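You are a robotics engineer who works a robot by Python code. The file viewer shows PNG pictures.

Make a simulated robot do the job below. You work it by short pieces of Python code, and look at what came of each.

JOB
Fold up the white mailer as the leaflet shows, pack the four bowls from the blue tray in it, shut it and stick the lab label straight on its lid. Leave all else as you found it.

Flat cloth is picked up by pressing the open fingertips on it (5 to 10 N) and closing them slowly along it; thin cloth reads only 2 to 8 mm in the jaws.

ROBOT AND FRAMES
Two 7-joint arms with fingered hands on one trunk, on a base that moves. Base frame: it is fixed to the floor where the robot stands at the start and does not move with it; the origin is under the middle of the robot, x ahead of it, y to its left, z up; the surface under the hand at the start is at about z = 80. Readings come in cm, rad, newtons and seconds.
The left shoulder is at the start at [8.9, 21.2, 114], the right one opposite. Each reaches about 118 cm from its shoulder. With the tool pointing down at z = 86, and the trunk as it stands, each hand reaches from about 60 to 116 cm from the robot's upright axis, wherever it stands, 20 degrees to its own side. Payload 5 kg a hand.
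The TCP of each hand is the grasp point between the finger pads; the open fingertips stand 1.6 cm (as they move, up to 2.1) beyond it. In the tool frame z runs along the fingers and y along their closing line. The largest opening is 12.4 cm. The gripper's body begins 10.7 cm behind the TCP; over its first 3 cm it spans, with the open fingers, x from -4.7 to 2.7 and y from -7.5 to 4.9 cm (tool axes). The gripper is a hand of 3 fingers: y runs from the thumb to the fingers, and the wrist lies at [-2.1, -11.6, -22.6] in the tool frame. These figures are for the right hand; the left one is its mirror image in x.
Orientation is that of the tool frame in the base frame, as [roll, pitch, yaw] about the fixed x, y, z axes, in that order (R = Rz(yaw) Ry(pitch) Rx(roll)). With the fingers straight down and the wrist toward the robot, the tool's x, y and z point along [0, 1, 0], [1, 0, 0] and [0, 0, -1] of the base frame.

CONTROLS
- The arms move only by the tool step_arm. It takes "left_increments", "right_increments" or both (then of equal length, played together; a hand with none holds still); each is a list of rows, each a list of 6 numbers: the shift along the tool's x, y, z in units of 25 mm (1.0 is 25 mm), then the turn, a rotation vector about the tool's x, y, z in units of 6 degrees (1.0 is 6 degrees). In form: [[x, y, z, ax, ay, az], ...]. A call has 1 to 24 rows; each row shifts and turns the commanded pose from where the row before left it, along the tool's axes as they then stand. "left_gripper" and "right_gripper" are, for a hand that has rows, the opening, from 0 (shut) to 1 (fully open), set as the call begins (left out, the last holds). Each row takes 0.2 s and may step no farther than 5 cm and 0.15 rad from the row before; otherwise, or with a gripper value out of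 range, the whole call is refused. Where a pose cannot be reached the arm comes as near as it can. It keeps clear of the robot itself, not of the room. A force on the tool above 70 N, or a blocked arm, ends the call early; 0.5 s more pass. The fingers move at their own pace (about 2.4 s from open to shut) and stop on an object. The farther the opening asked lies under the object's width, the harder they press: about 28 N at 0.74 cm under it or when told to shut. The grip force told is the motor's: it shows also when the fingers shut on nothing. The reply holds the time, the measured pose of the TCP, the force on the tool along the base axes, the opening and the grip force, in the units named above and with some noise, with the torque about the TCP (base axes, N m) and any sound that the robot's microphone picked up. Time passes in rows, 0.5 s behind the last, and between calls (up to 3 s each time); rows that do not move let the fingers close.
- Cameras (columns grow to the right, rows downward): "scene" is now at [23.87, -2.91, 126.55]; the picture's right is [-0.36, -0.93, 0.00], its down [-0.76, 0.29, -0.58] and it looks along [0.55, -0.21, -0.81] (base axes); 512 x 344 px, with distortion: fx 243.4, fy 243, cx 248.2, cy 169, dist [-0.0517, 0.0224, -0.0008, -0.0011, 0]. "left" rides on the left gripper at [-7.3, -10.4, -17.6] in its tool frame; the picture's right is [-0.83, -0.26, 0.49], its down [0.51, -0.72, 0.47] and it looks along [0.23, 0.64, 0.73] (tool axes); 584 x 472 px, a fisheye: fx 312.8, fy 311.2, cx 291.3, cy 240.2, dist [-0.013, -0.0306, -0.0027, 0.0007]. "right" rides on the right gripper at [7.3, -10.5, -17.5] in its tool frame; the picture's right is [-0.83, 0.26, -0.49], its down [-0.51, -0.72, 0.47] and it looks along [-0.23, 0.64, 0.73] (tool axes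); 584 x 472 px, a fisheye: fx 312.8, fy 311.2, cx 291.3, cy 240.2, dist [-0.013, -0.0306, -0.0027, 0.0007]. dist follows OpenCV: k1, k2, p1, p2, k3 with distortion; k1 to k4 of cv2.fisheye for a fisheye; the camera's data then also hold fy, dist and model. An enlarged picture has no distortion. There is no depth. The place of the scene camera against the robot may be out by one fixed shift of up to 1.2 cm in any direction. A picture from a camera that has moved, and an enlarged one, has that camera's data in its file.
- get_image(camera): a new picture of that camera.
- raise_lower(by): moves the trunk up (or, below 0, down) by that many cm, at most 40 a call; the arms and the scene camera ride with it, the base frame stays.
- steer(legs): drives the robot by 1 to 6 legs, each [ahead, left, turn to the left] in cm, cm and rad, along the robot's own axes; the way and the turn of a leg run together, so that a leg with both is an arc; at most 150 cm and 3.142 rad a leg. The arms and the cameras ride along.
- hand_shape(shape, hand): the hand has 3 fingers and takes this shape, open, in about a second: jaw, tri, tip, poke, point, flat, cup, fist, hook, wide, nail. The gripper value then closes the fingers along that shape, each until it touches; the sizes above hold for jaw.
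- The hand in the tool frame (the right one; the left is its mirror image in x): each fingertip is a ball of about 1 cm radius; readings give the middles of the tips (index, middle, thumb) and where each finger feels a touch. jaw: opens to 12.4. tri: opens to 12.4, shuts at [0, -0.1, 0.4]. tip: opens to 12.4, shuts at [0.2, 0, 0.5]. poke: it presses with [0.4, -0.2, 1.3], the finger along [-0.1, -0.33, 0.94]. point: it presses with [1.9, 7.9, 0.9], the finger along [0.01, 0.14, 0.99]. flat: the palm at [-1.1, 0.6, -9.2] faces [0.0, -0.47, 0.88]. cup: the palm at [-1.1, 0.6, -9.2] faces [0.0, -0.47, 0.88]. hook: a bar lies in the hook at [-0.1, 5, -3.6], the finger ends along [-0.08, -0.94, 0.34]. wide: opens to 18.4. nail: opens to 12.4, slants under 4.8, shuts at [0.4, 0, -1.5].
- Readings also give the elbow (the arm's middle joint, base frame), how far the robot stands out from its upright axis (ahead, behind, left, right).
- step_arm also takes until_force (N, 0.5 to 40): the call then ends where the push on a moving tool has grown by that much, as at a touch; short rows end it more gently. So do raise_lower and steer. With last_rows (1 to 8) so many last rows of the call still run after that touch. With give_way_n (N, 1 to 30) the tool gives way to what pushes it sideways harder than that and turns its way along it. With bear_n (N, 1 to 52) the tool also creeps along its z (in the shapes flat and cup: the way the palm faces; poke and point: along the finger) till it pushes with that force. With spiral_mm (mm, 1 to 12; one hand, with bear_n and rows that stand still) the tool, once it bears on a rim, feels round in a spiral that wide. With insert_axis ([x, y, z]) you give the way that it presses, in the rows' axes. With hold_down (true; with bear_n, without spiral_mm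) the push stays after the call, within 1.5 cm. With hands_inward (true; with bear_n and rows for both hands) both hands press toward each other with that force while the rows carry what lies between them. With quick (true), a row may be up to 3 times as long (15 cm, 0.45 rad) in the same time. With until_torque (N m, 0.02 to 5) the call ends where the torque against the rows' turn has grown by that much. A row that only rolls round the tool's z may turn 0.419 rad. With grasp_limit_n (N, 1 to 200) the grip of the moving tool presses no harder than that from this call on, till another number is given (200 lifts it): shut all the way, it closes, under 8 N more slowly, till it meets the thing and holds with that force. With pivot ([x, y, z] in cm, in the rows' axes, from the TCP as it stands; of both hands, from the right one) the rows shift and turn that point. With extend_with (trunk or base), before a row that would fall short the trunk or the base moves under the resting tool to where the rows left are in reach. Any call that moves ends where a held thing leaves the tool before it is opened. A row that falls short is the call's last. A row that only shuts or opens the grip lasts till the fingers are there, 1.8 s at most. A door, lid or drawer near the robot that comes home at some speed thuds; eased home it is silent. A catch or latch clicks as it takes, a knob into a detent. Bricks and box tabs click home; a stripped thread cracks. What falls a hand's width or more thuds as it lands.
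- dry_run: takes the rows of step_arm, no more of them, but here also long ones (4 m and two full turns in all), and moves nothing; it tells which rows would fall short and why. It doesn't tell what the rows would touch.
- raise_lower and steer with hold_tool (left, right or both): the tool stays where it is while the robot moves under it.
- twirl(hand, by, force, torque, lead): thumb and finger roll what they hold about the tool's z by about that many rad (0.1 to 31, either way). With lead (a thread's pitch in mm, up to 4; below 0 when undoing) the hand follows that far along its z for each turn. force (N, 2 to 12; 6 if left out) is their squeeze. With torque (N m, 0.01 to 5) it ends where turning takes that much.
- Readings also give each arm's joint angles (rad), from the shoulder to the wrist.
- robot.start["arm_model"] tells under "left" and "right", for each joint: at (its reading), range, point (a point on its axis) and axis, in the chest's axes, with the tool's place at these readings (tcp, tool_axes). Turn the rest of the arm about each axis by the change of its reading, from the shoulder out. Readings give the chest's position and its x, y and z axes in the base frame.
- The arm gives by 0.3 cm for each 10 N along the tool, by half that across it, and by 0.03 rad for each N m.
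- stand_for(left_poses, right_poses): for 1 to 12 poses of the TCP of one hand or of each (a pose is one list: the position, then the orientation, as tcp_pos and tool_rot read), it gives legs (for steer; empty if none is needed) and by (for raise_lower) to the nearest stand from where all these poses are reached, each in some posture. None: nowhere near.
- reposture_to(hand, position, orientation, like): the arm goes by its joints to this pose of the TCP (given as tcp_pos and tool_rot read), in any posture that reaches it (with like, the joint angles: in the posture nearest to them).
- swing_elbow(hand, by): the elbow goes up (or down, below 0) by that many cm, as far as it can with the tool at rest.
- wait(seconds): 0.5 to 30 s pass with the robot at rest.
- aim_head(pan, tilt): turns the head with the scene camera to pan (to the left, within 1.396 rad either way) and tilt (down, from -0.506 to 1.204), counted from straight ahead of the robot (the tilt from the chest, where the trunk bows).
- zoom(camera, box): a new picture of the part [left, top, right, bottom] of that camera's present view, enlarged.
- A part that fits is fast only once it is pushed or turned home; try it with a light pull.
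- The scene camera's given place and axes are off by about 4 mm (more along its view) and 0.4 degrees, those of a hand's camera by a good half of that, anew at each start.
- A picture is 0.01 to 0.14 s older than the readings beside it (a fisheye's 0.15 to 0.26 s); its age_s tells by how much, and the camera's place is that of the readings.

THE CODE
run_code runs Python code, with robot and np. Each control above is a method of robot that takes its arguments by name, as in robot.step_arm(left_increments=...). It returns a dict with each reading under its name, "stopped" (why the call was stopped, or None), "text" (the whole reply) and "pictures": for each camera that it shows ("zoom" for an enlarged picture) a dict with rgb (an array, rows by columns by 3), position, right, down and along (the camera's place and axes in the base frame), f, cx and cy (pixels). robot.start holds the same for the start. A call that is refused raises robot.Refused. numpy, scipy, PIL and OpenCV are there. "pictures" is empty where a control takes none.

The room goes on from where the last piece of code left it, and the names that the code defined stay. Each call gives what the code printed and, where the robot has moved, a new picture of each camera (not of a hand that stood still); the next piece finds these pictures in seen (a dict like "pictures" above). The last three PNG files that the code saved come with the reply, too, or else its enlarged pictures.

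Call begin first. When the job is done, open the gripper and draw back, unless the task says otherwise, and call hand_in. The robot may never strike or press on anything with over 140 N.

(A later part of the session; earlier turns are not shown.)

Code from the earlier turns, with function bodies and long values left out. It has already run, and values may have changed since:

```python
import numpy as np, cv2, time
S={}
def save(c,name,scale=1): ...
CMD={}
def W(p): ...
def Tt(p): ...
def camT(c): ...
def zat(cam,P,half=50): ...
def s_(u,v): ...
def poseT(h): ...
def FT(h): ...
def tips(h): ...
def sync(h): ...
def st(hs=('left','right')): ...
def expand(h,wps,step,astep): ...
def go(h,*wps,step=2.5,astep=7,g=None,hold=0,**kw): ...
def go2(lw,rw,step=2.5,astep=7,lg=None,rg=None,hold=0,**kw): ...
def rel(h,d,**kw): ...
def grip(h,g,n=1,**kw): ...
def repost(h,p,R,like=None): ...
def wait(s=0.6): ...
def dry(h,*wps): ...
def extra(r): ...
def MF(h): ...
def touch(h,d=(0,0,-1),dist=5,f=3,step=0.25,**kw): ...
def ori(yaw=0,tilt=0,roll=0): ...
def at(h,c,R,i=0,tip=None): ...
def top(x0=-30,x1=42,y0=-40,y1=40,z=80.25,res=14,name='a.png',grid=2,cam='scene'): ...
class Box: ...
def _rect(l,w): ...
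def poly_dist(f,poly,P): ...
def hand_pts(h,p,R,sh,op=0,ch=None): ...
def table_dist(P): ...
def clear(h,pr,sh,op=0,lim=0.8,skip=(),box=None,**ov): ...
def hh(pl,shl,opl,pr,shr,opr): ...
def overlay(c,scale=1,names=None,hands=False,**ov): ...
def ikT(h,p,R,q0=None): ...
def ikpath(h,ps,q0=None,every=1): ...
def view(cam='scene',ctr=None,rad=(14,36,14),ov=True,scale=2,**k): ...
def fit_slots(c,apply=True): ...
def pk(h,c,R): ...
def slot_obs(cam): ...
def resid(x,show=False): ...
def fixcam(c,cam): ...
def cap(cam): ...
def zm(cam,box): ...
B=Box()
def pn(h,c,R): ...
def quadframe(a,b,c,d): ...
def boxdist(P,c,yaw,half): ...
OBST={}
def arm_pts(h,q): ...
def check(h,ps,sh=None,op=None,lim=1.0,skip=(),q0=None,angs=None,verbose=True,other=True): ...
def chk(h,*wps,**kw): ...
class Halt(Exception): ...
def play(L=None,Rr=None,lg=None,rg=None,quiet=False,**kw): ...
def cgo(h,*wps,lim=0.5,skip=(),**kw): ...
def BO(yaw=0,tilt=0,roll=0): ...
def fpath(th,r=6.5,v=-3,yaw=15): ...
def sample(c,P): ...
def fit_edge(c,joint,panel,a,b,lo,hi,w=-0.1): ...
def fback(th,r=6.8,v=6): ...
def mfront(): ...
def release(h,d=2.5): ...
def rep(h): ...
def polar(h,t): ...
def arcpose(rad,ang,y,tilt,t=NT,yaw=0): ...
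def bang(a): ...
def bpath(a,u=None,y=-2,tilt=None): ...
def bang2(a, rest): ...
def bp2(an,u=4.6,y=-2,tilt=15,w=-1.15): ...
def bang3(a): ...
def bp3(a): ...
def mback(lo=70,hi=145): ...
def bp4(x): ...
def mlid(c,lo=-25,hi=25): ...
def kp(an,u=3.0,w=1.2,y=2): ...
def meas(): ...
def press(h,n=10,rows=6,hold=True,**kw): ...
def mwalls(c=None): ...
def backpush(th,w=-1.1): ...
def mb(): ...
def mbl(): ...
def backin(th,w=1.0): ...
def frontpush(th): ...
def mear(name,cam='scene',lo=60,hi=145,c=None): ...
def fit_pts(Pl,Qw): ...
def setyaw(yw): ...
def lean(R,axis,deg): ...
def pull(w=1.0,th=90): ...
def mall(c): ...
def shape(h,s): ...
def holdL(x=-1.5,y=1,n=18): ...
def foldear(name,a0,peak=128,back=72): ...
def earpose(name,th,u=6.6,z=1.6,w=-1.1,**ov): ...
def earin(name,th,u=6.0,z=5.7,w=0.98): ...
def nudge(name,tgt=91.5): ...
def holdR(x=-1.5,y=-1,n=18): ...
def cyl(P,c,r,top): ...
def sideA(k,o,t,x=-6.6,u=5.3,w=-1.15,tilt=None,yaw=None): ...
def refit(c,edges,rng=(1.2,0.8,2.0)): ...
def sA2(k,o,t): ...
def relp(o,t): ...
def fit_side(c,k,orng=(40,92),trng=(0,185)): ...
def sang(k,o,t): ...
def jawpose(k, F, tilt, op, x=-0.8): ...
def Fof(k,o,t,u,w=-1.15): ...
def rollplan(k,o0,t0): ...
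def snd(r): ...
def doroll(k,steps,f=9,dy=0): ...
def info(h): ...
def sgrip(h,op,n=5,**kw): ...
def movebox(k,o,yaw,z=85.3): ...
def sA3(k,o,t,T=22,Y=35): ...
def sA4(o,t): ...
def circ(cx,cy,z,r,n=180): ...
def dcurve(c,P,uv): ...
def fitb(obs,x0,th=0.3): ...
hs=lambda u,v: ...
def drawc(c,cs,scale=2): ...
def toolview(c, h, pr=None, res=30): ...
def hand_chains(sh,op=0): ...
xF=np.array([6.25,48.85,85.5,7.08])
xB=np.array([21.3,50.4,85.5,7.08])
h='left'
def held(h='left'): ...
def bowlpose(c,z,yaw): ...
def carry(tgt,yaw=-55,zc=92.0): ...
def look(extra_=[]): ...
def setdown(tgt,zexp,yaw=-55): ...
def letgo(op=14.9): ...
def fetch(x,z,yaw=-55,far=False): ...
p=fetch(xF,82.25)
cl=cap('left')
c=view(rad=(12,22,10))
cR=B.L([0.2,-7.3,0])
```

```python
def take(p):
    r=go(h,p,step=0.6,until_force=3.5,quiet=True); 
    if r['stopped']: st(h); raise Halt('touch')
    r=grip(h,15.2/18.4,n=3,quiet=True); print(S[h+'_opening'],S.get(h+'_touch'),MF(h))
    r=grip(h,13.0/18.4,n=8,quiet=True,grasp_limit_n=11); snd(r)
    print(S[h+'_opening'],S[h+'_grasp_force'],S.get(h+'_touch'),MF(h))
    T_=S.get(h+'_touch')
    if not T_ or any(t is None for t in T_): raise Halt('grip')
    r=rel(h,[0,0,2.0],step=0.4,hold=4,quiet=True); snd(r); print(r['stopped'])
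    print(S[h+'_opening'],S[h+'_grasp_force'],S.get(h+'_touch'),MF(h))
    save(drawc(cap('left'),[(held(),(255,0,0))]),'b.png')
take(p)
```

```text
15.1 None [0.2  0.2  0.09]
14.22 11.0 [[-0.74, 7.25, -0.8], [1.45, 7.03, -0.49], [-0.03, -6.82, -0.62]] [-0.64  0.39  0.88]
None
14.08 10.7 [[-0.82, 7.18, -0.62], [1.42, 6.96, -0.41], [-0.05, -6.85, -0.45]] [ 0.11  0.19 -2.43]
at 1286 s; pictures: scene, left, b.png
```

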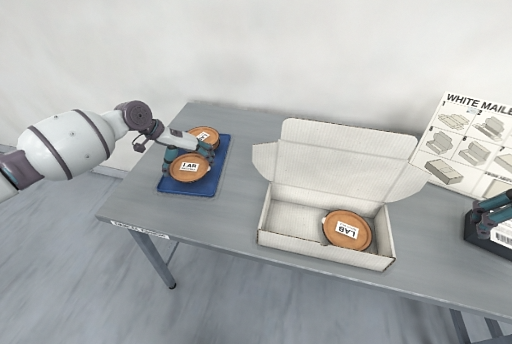

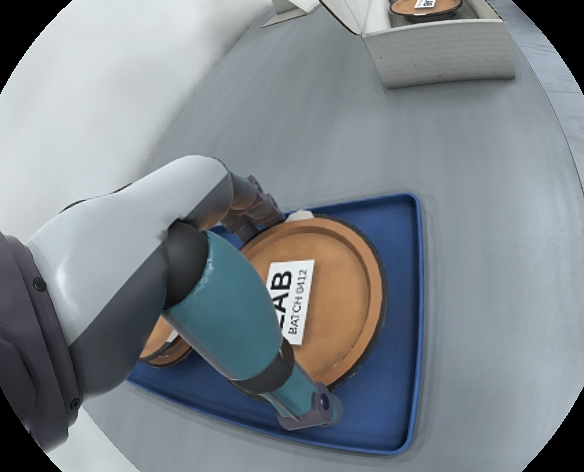

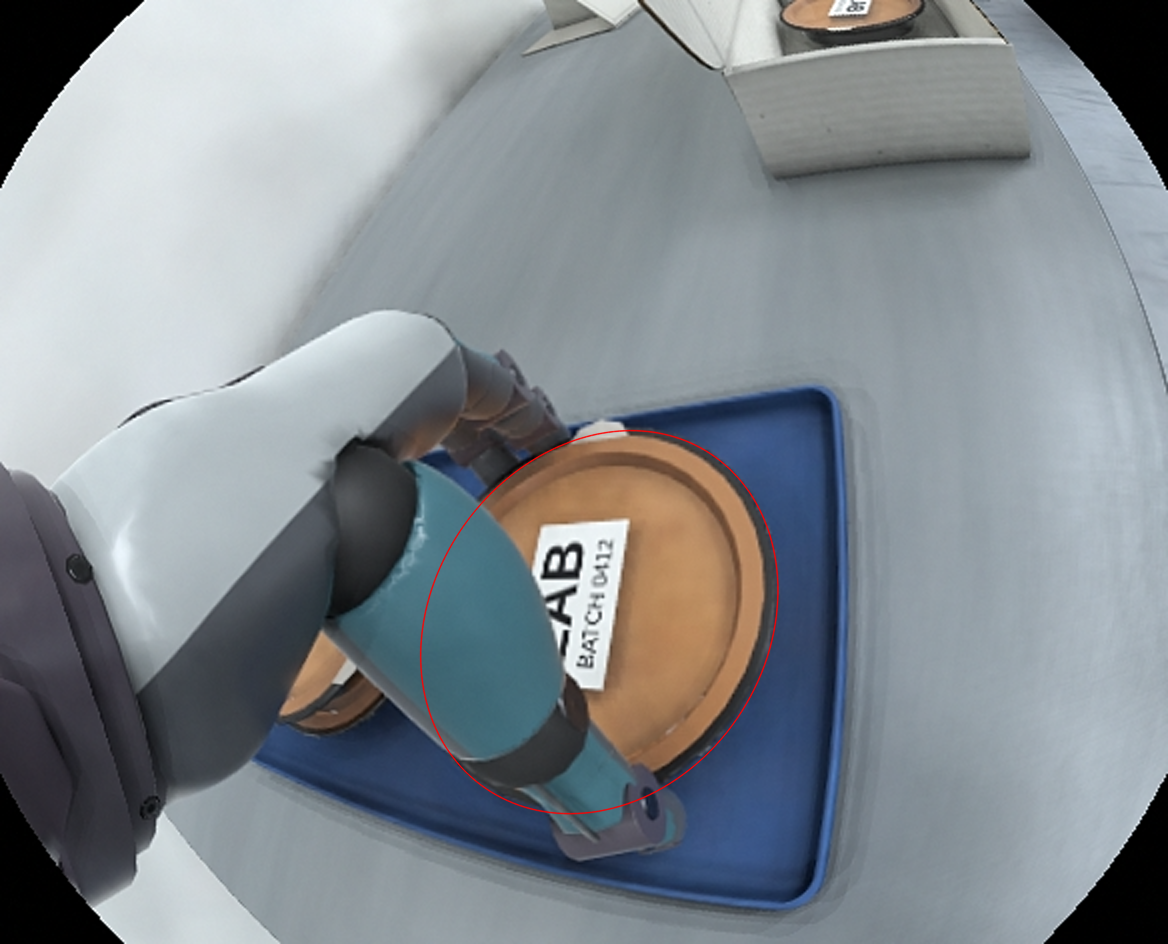

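```python
carry((0.2,-7.3))
z=setdown((0.2,-7.3),84.8)
look([(circ(cR[0],cR[1],82.85,7.08),(0,255,0))])
```

```text
{}
None 14.22 11.5 [[-0.68, 7.1, -0.54], [1.46, 6.82, -0.19], [-0.02, -6.94, -0.46]] [ 0.48 -0.16 -2.22]
85.25 [-0.24 -0.15 -2.28] 14.22
85.10 [-0.08 -0.06 -1.94] 14.23
84.95 [-0.15 -0.23 -0.39] 14.2
at 1303 s; pictures: scene, left, a.png, b.png
```

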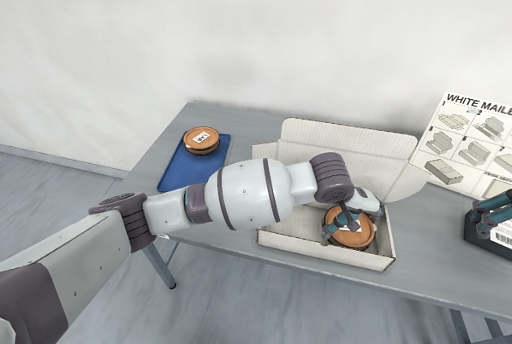

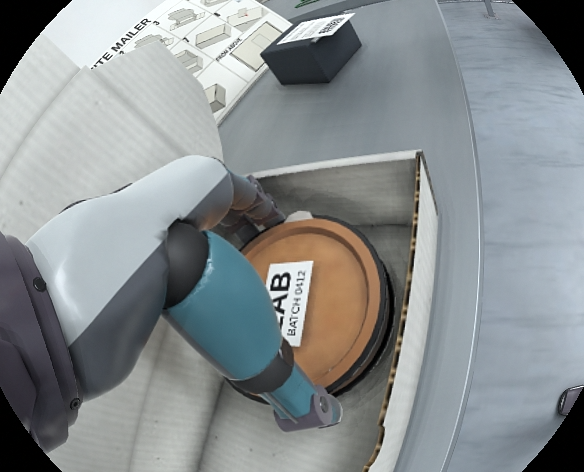

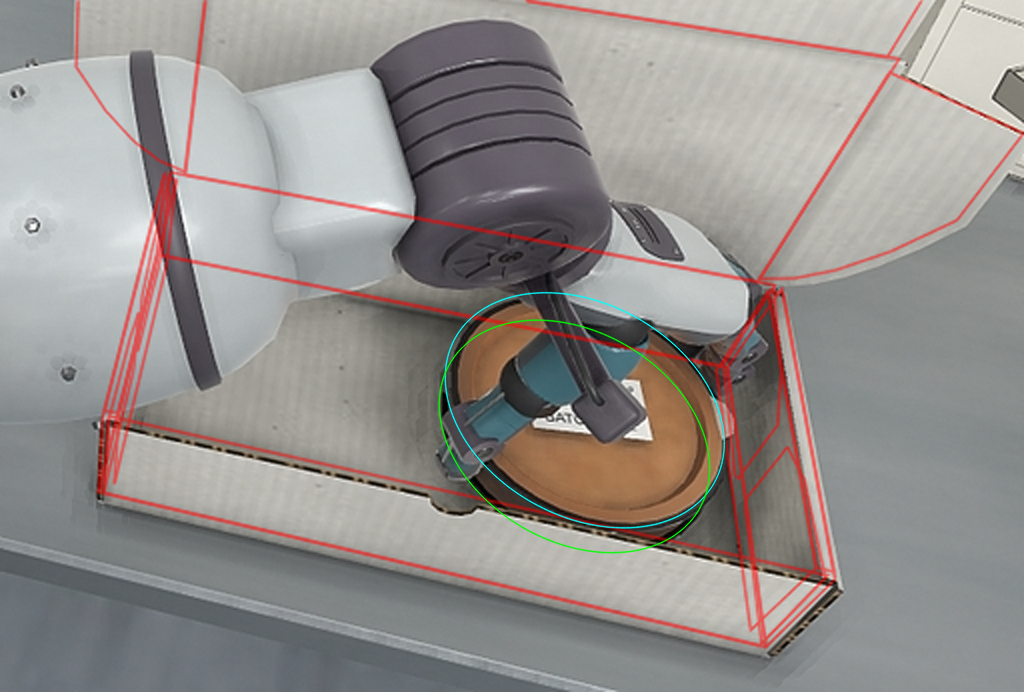

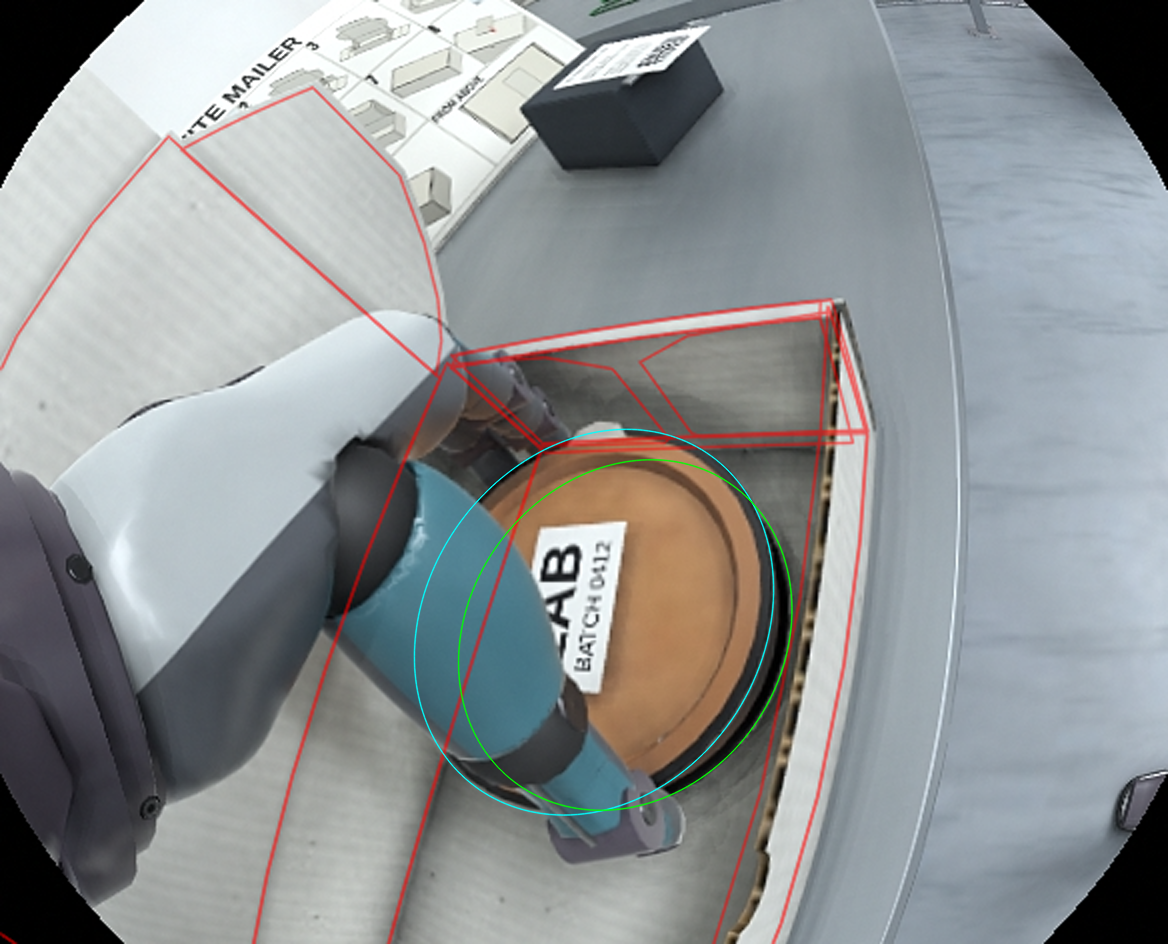

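```python
rel(h,[0,0,-0.08],hold=1,quiet=True)
letgo(15.0)
p=fetch(xB,84.75)
cl=cap('left'); save(drawc(cl,[(circ(*xB),(255,0,0)),(circ(xB[0],xB[1],82.95,7.08),(0,255,0))]),'a.png')
c=view(rad=(12,22,10)); c['rgb']=overlay(c,1); save(drawc(c,[(circ(cR[0],cR[1],85.4,7.08),(0,255,0))]),'b.png'); st(h)
```

```text
open 15.09 None [0.12 0.07 0.17]
None None
L p [21.01 50.33 87.14] F [0.25 0.2  0.5 ] op 16.59 g 0.1 dcmd [0.21 0.02 0.11] 0.3deg mar 0.84 el [-28.  64. 110.]
at 1317 s; pictures: scene, left, a.png, b.png
```

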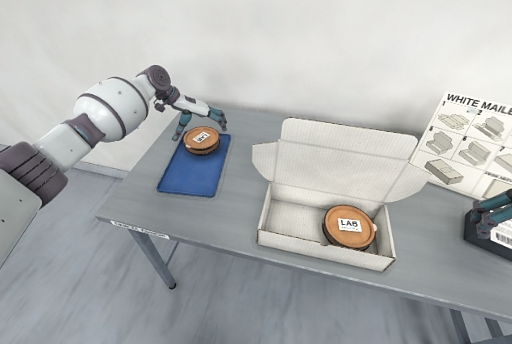

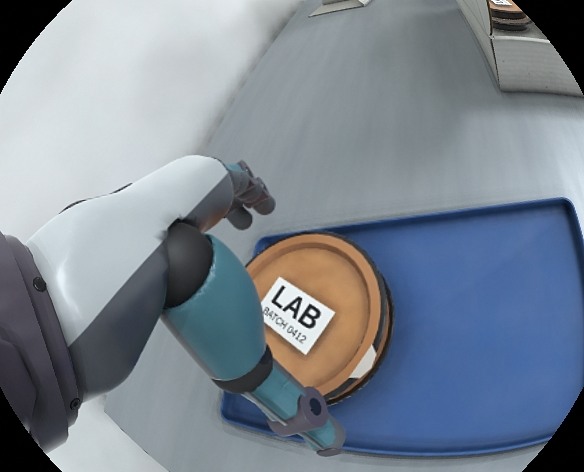

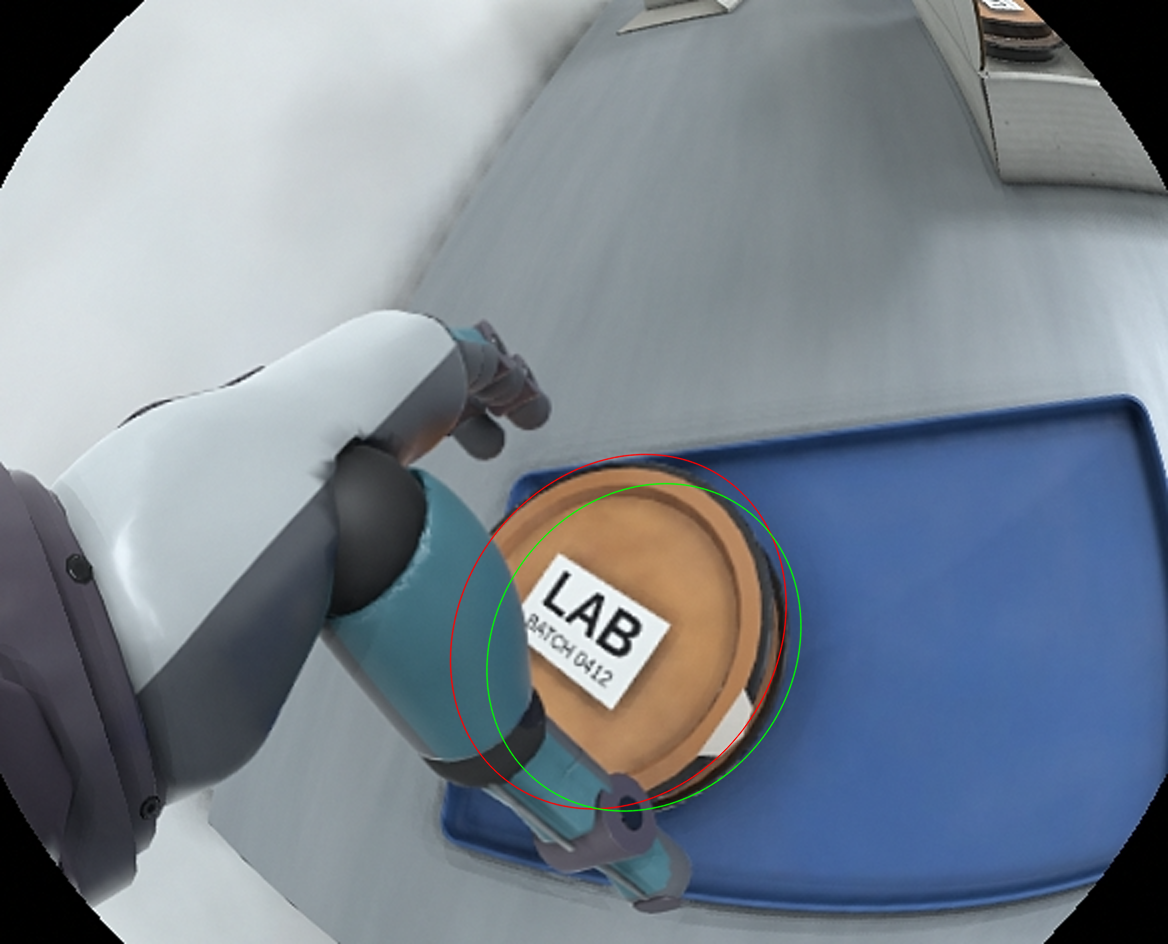

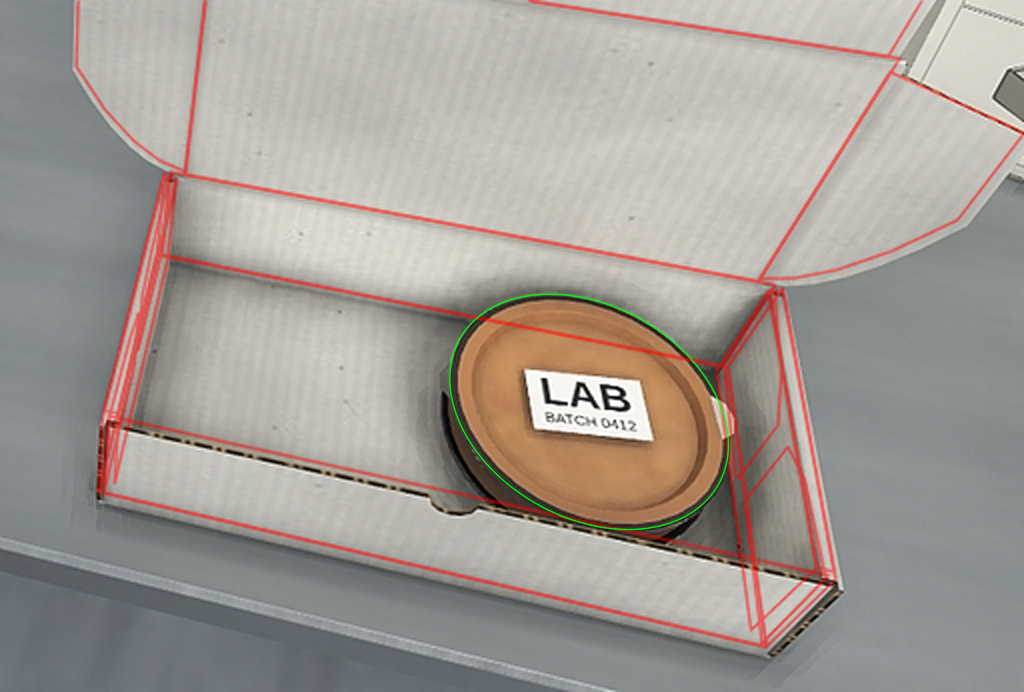

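```python
xB[:2]=[21.7,50.65]
p=bowlpose(xB,84.75,-55)
go(h,(p[0]+[0,0,2.5],p[1]),hold=1,quiet=True)
cl=cap('left'); save(drawc(cl,[(circ(*xB),(255,0,0)),(circ(xB[0],xB[1],82.95,7.08),(0,255,0))]),'a.png')
take(p)
```

```text
15.04 None [0.03 0.13 0.06]
13.58 11.5 [[-0.9, 6.99, -0.91], [1.21, 7.11, -0.56], [-0.13, -6.95, -0.85]] [ 0.01 -0.15  1.94]
None
13.75 11.3 [[-0.93, 7.11, -0.89], [1.26, 7.13, -0.64], [-0.1, -6.84, -0.82]] [ 0.06  0.11 -1.97]
at 1325 s; pictures: scene, left, a.png, b.png
```

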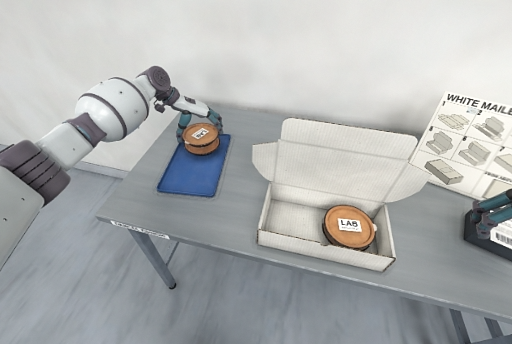

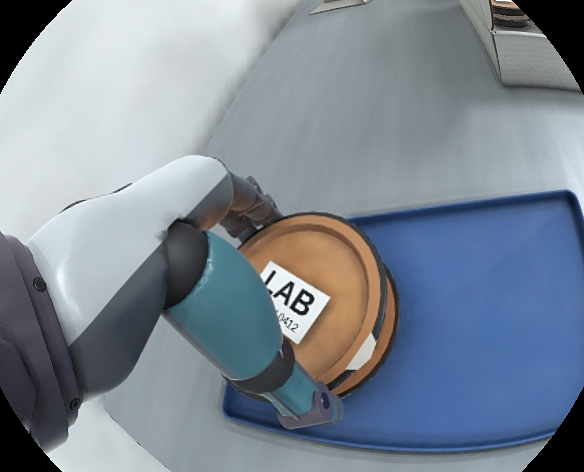

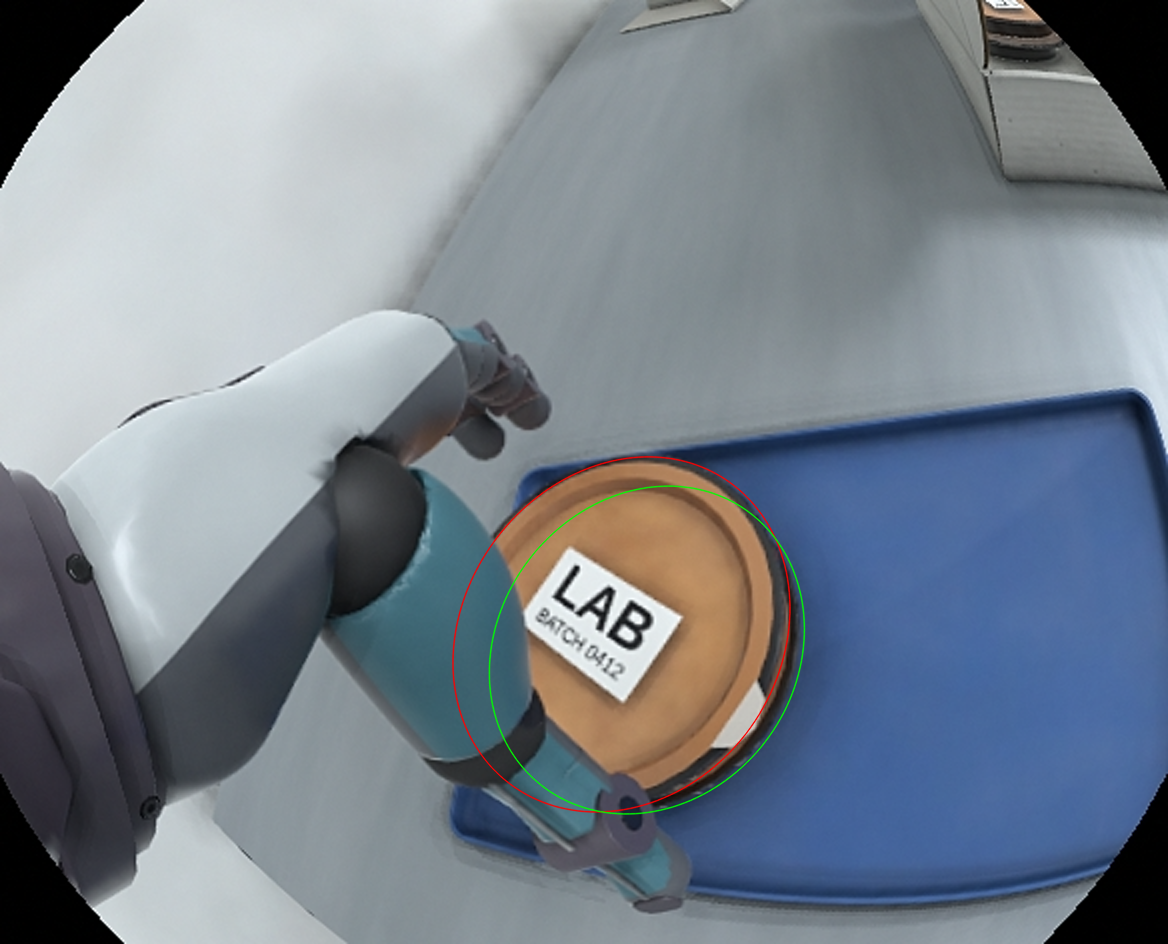

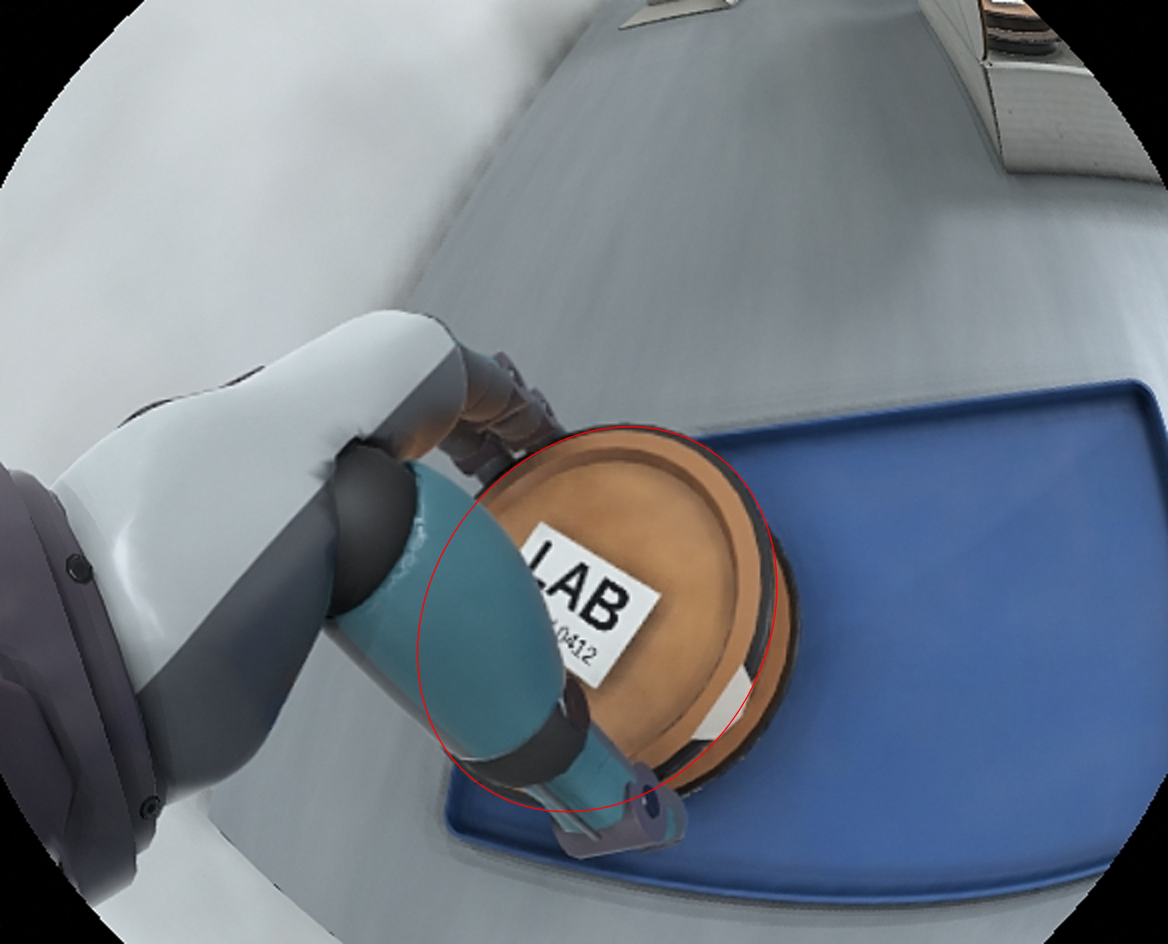

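```python
TL=(0.2,7.5)
carry(TL,yaw=-53)
print(chk(h,bowlpose(B.L([*TL,0]),82.1,-53),lim=1.0)[1])
r=go(h,bowlpose(B.L([*TL,0]),88.2,-53),step=0.6,until_force=3.5,hold=2,quiet=True); print(r['stopped'])
look([(circ(cR[0],cR[1],85.4,7.08),(0,255,0))])
```

```text
{}
None 13.78 10.7 [[-0.89, 6.95, -0.8], [1.2, 7.09, -0.63], [-0.1, -6.88, -0.85]] [ 0.12  0.14 -2.42]
left n 4 minmargin 0.48 q [ 1.11  0.64 -1.09  1.97  0.81 -1.09  0.21] {'middle-back': (0.9, 3, '13/16'), 'index-base': (0.8, 3, '16/16'), 'middle-base': (0.8, 3, '16/16'), 'thumb-base': (0.9, 3, '18/18')}
{'middle-back': (0.9, 3, '13/16'), 'index-base': (0.8, 3, '16/16'), 'middle-base': (0.8, 3, '16/16'), 'thumb-base': (0.9, 3, '18/18')}
None
at 1338 s; pictures: scene, left, a.png, b.png
```

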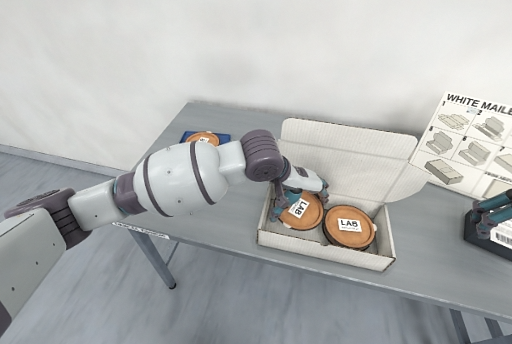

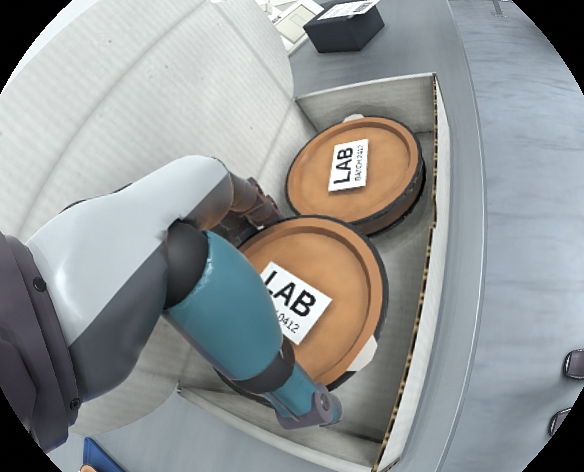

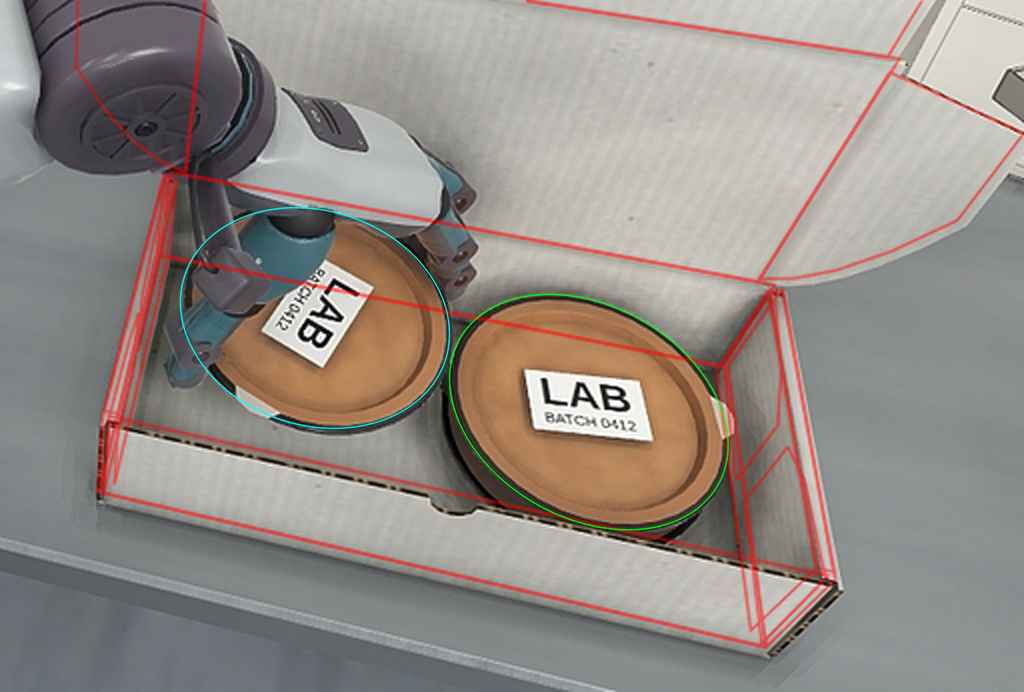

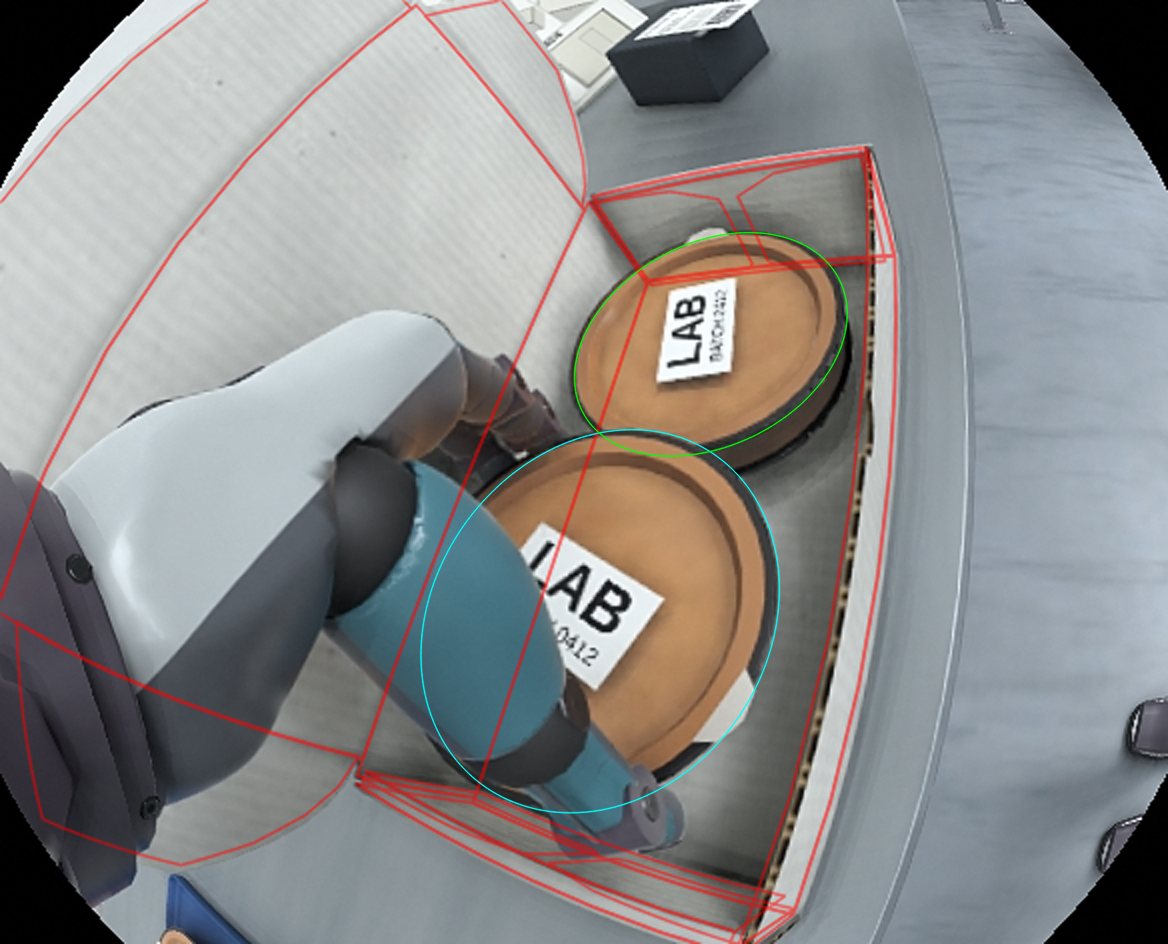

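```python
for z in (86.5,85.5,84.5,83.6):
    r=go(h,bowlpose(B.L([*TL,0]),z,-53),step=0.4,until_force=2.5,hold=2,quiet=True); print(z,r['stopped'],MF(h),S.get(h+'_touch'))
    if r['stopped']: raise Halt('touch')
z=setdown(TL,82.15,yaw=-53)
look([(circ(cR[0],cR[1],85.4,7.08),(0,255,0))])
```

```text
86.5 None [ 0.21  0.06 -2.3 ] [[-0.85, 7.12, -0.65], [1.24, 7.03, -0.58], [-0.09, -6.86, -0.78]]
85.5 None [-0.35  0.42 -2.12] [[-0.91, 6.97, -0.67], [1.2, 7.09, -0.53], [-0.05, -6.92, -0.78]]
84.5 None [ 0.28  0.01 -2.04] [[-0.88, 6.95, -0.69], [1.24, 7.07, -0.62], [-0.06, -6.95, -0.84]]
83.6 None [ 0.21 -0.14 -2.39] [[-0.95, 7.07, -0.69], [1.24, 7.15, -0.62], [-0.12, -6.91, -0.78]]
82.60 [ 0.02  0.17 -1.59] 13.69
82.45 [ 0.14 -0.23 -1.75] 13.64
82.30 [ 0.25  0.54 -0.89] 13.59
82.15 [ 0.19 -0.24 -0.4 ] 13.59
at 1347 s; pictures: scene, left, a.png, b.png
```

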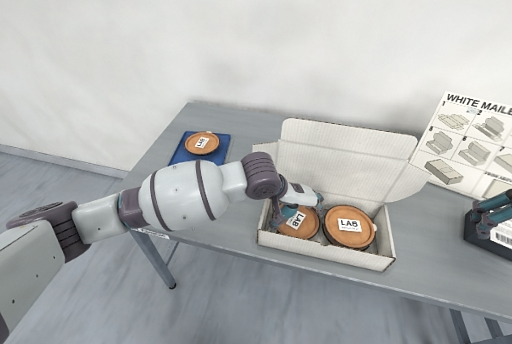

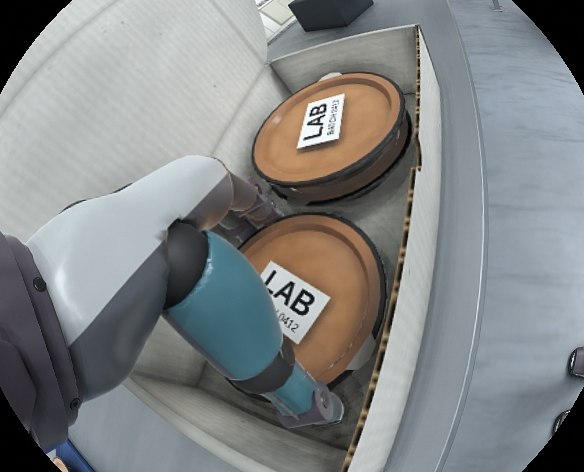

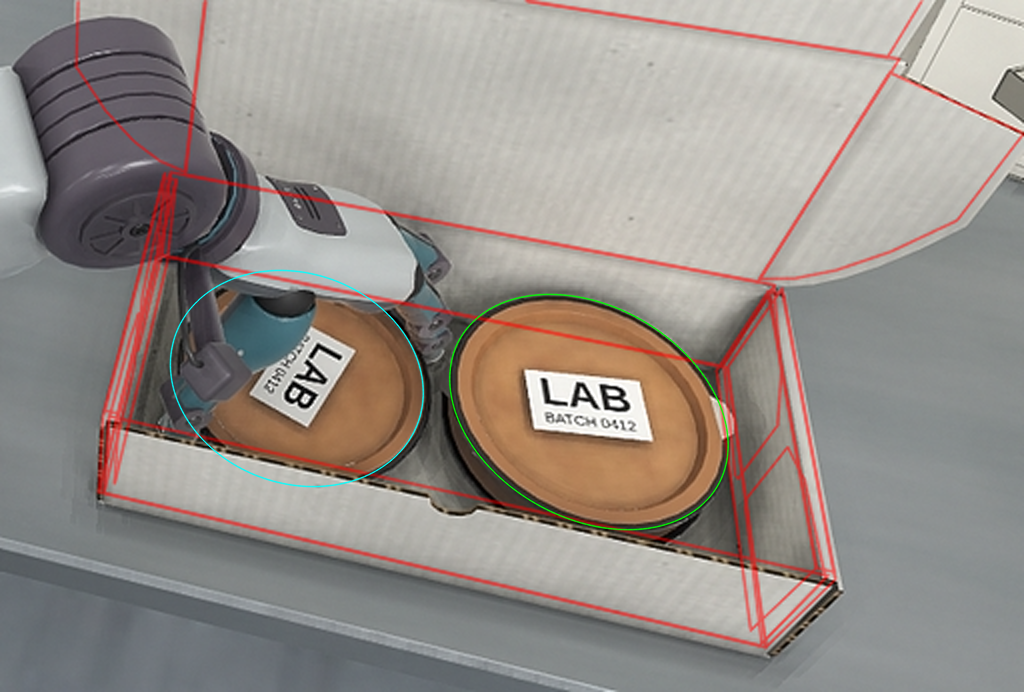

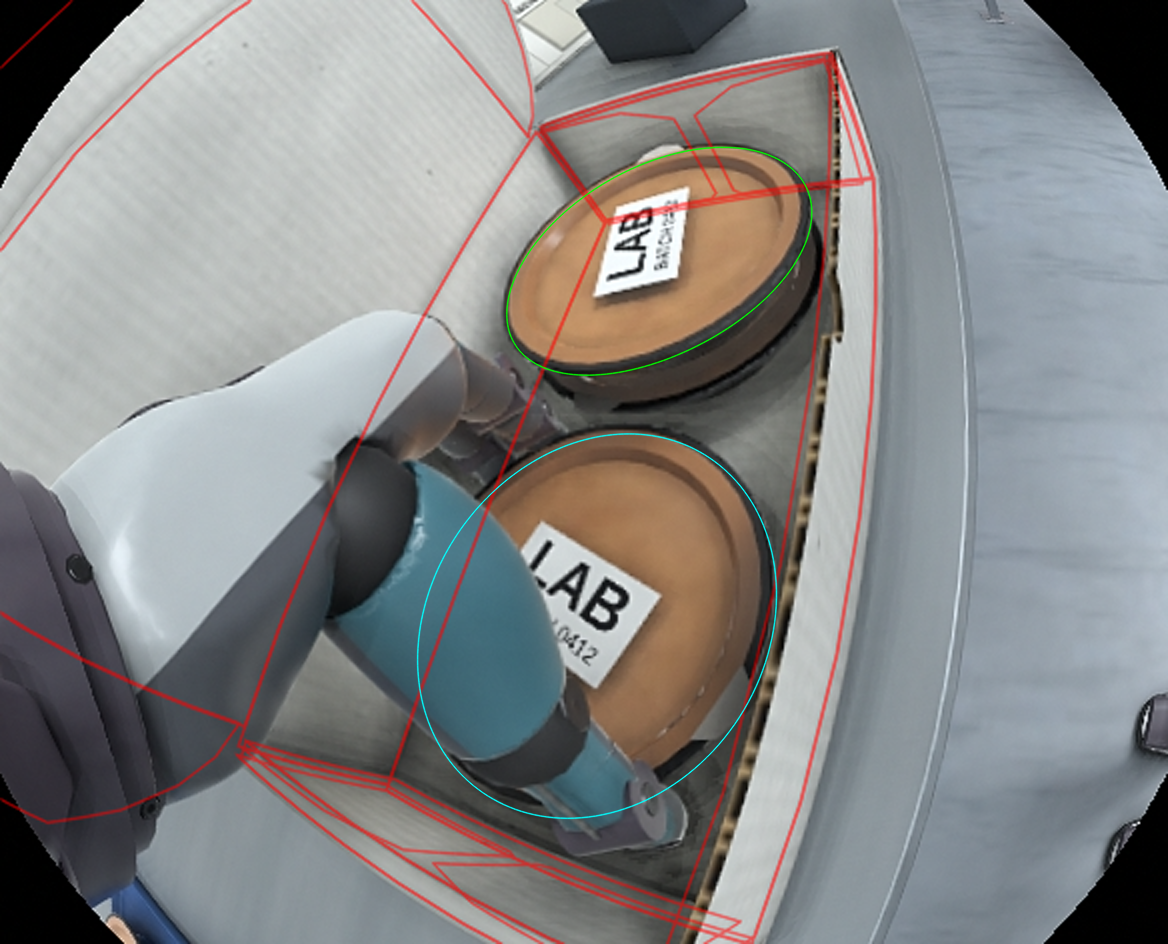

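```python
rel(h,[0,0,-0.05],hold=1,quiet=True)
letgo(14.7)
xB2=np.array([21.85,50.6,82.95,7.08])
p=fetch(xB2,82.25)
cl=cap('left'); save(drawc(cl,[(circ(*xB2),(0,255,0))]),'a.png')
cLf=B.L([*TL,0])
c=view(rad=(12,22,10)); c['rgb']=overlay(c,1); save(drawc(c,[(circ(cR[0],cR[1],85.4,7.08),(0,255,0)),(circ(cLf[0],cLf[1],82.85,7.08),(0,255,0))]),'b.png'); st(h)
```

```text
open 14.77 None [-0.02  0.11 -0.24]
None None
L p [21.61 50.73 84.62] F [ 0.39 -0.18  0.4 ] op 16.58 g 0.0 dcmd [ 0.16 -0.19  0.13] 0.4deg mar 0.86 el [-27.  62. 110.]
at 1360 s; pictures: scene, left, a.png, b.png
```

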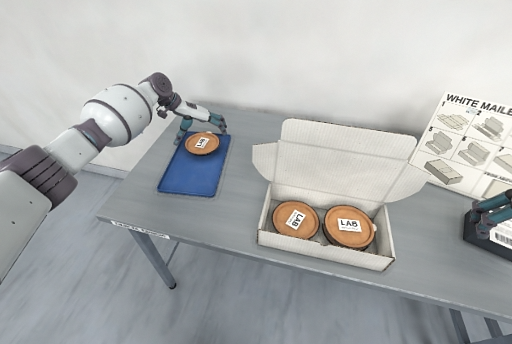

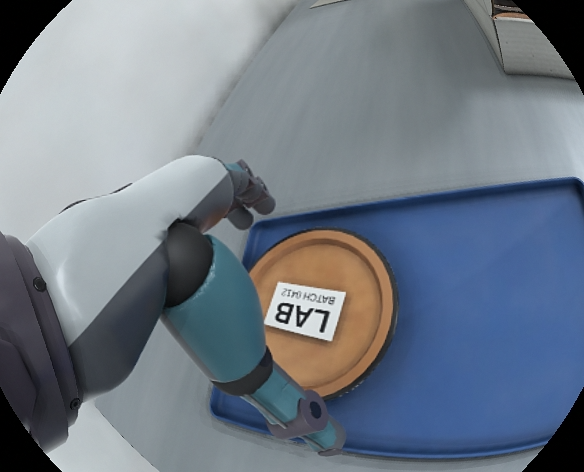

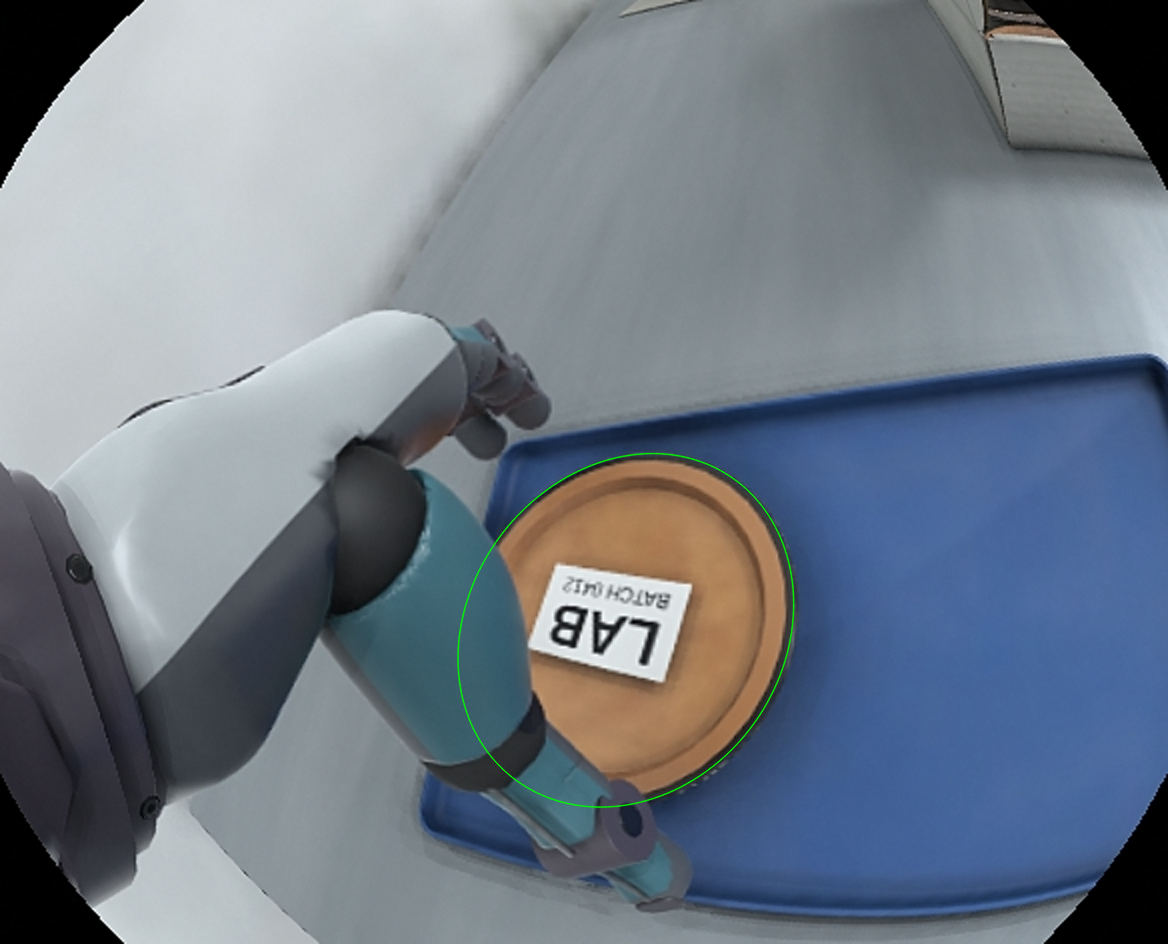

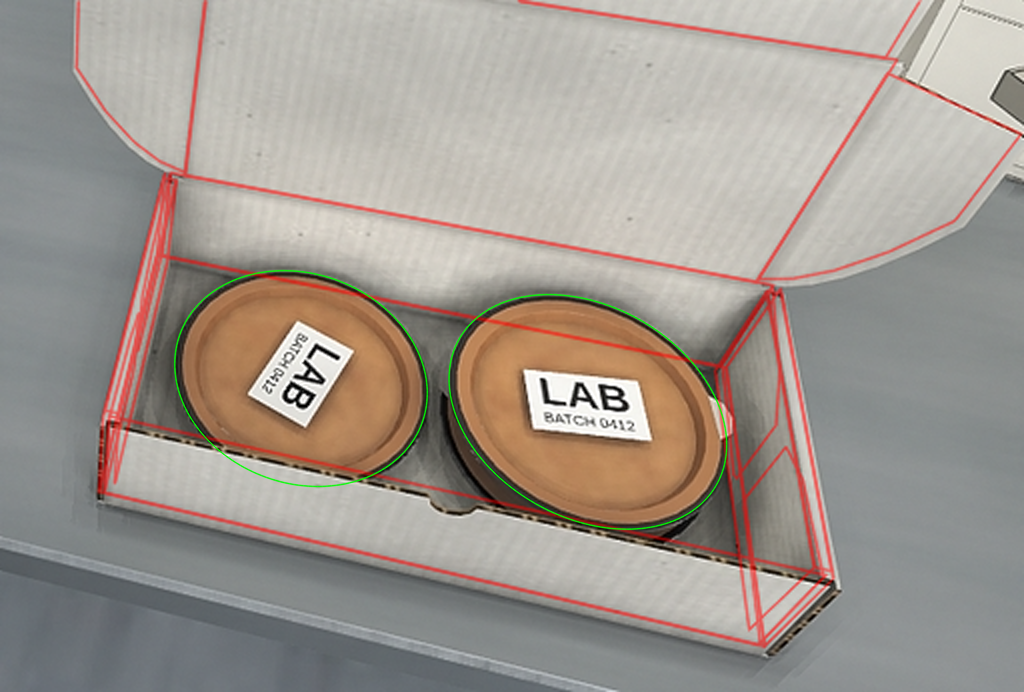

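```python
take(p)
```

```text
15.19 None [-0.01 -0.34  0.08]
13.77 10.7 [[-0.91, 7.04, -0.78], [1.29, 6.89, -0.51], [-0.13, -6.86, -0.76]] [-0.17  0.3   1.14]
None
13.77 11.3 [[-0.81, 6.98, -0.73], [1.36, 6.99, -0.5], [-0.03, -6.93, -0.71]] [-0.24  0.23 -2.23]
at 1368 s; pictures: scene, left, b.png
```

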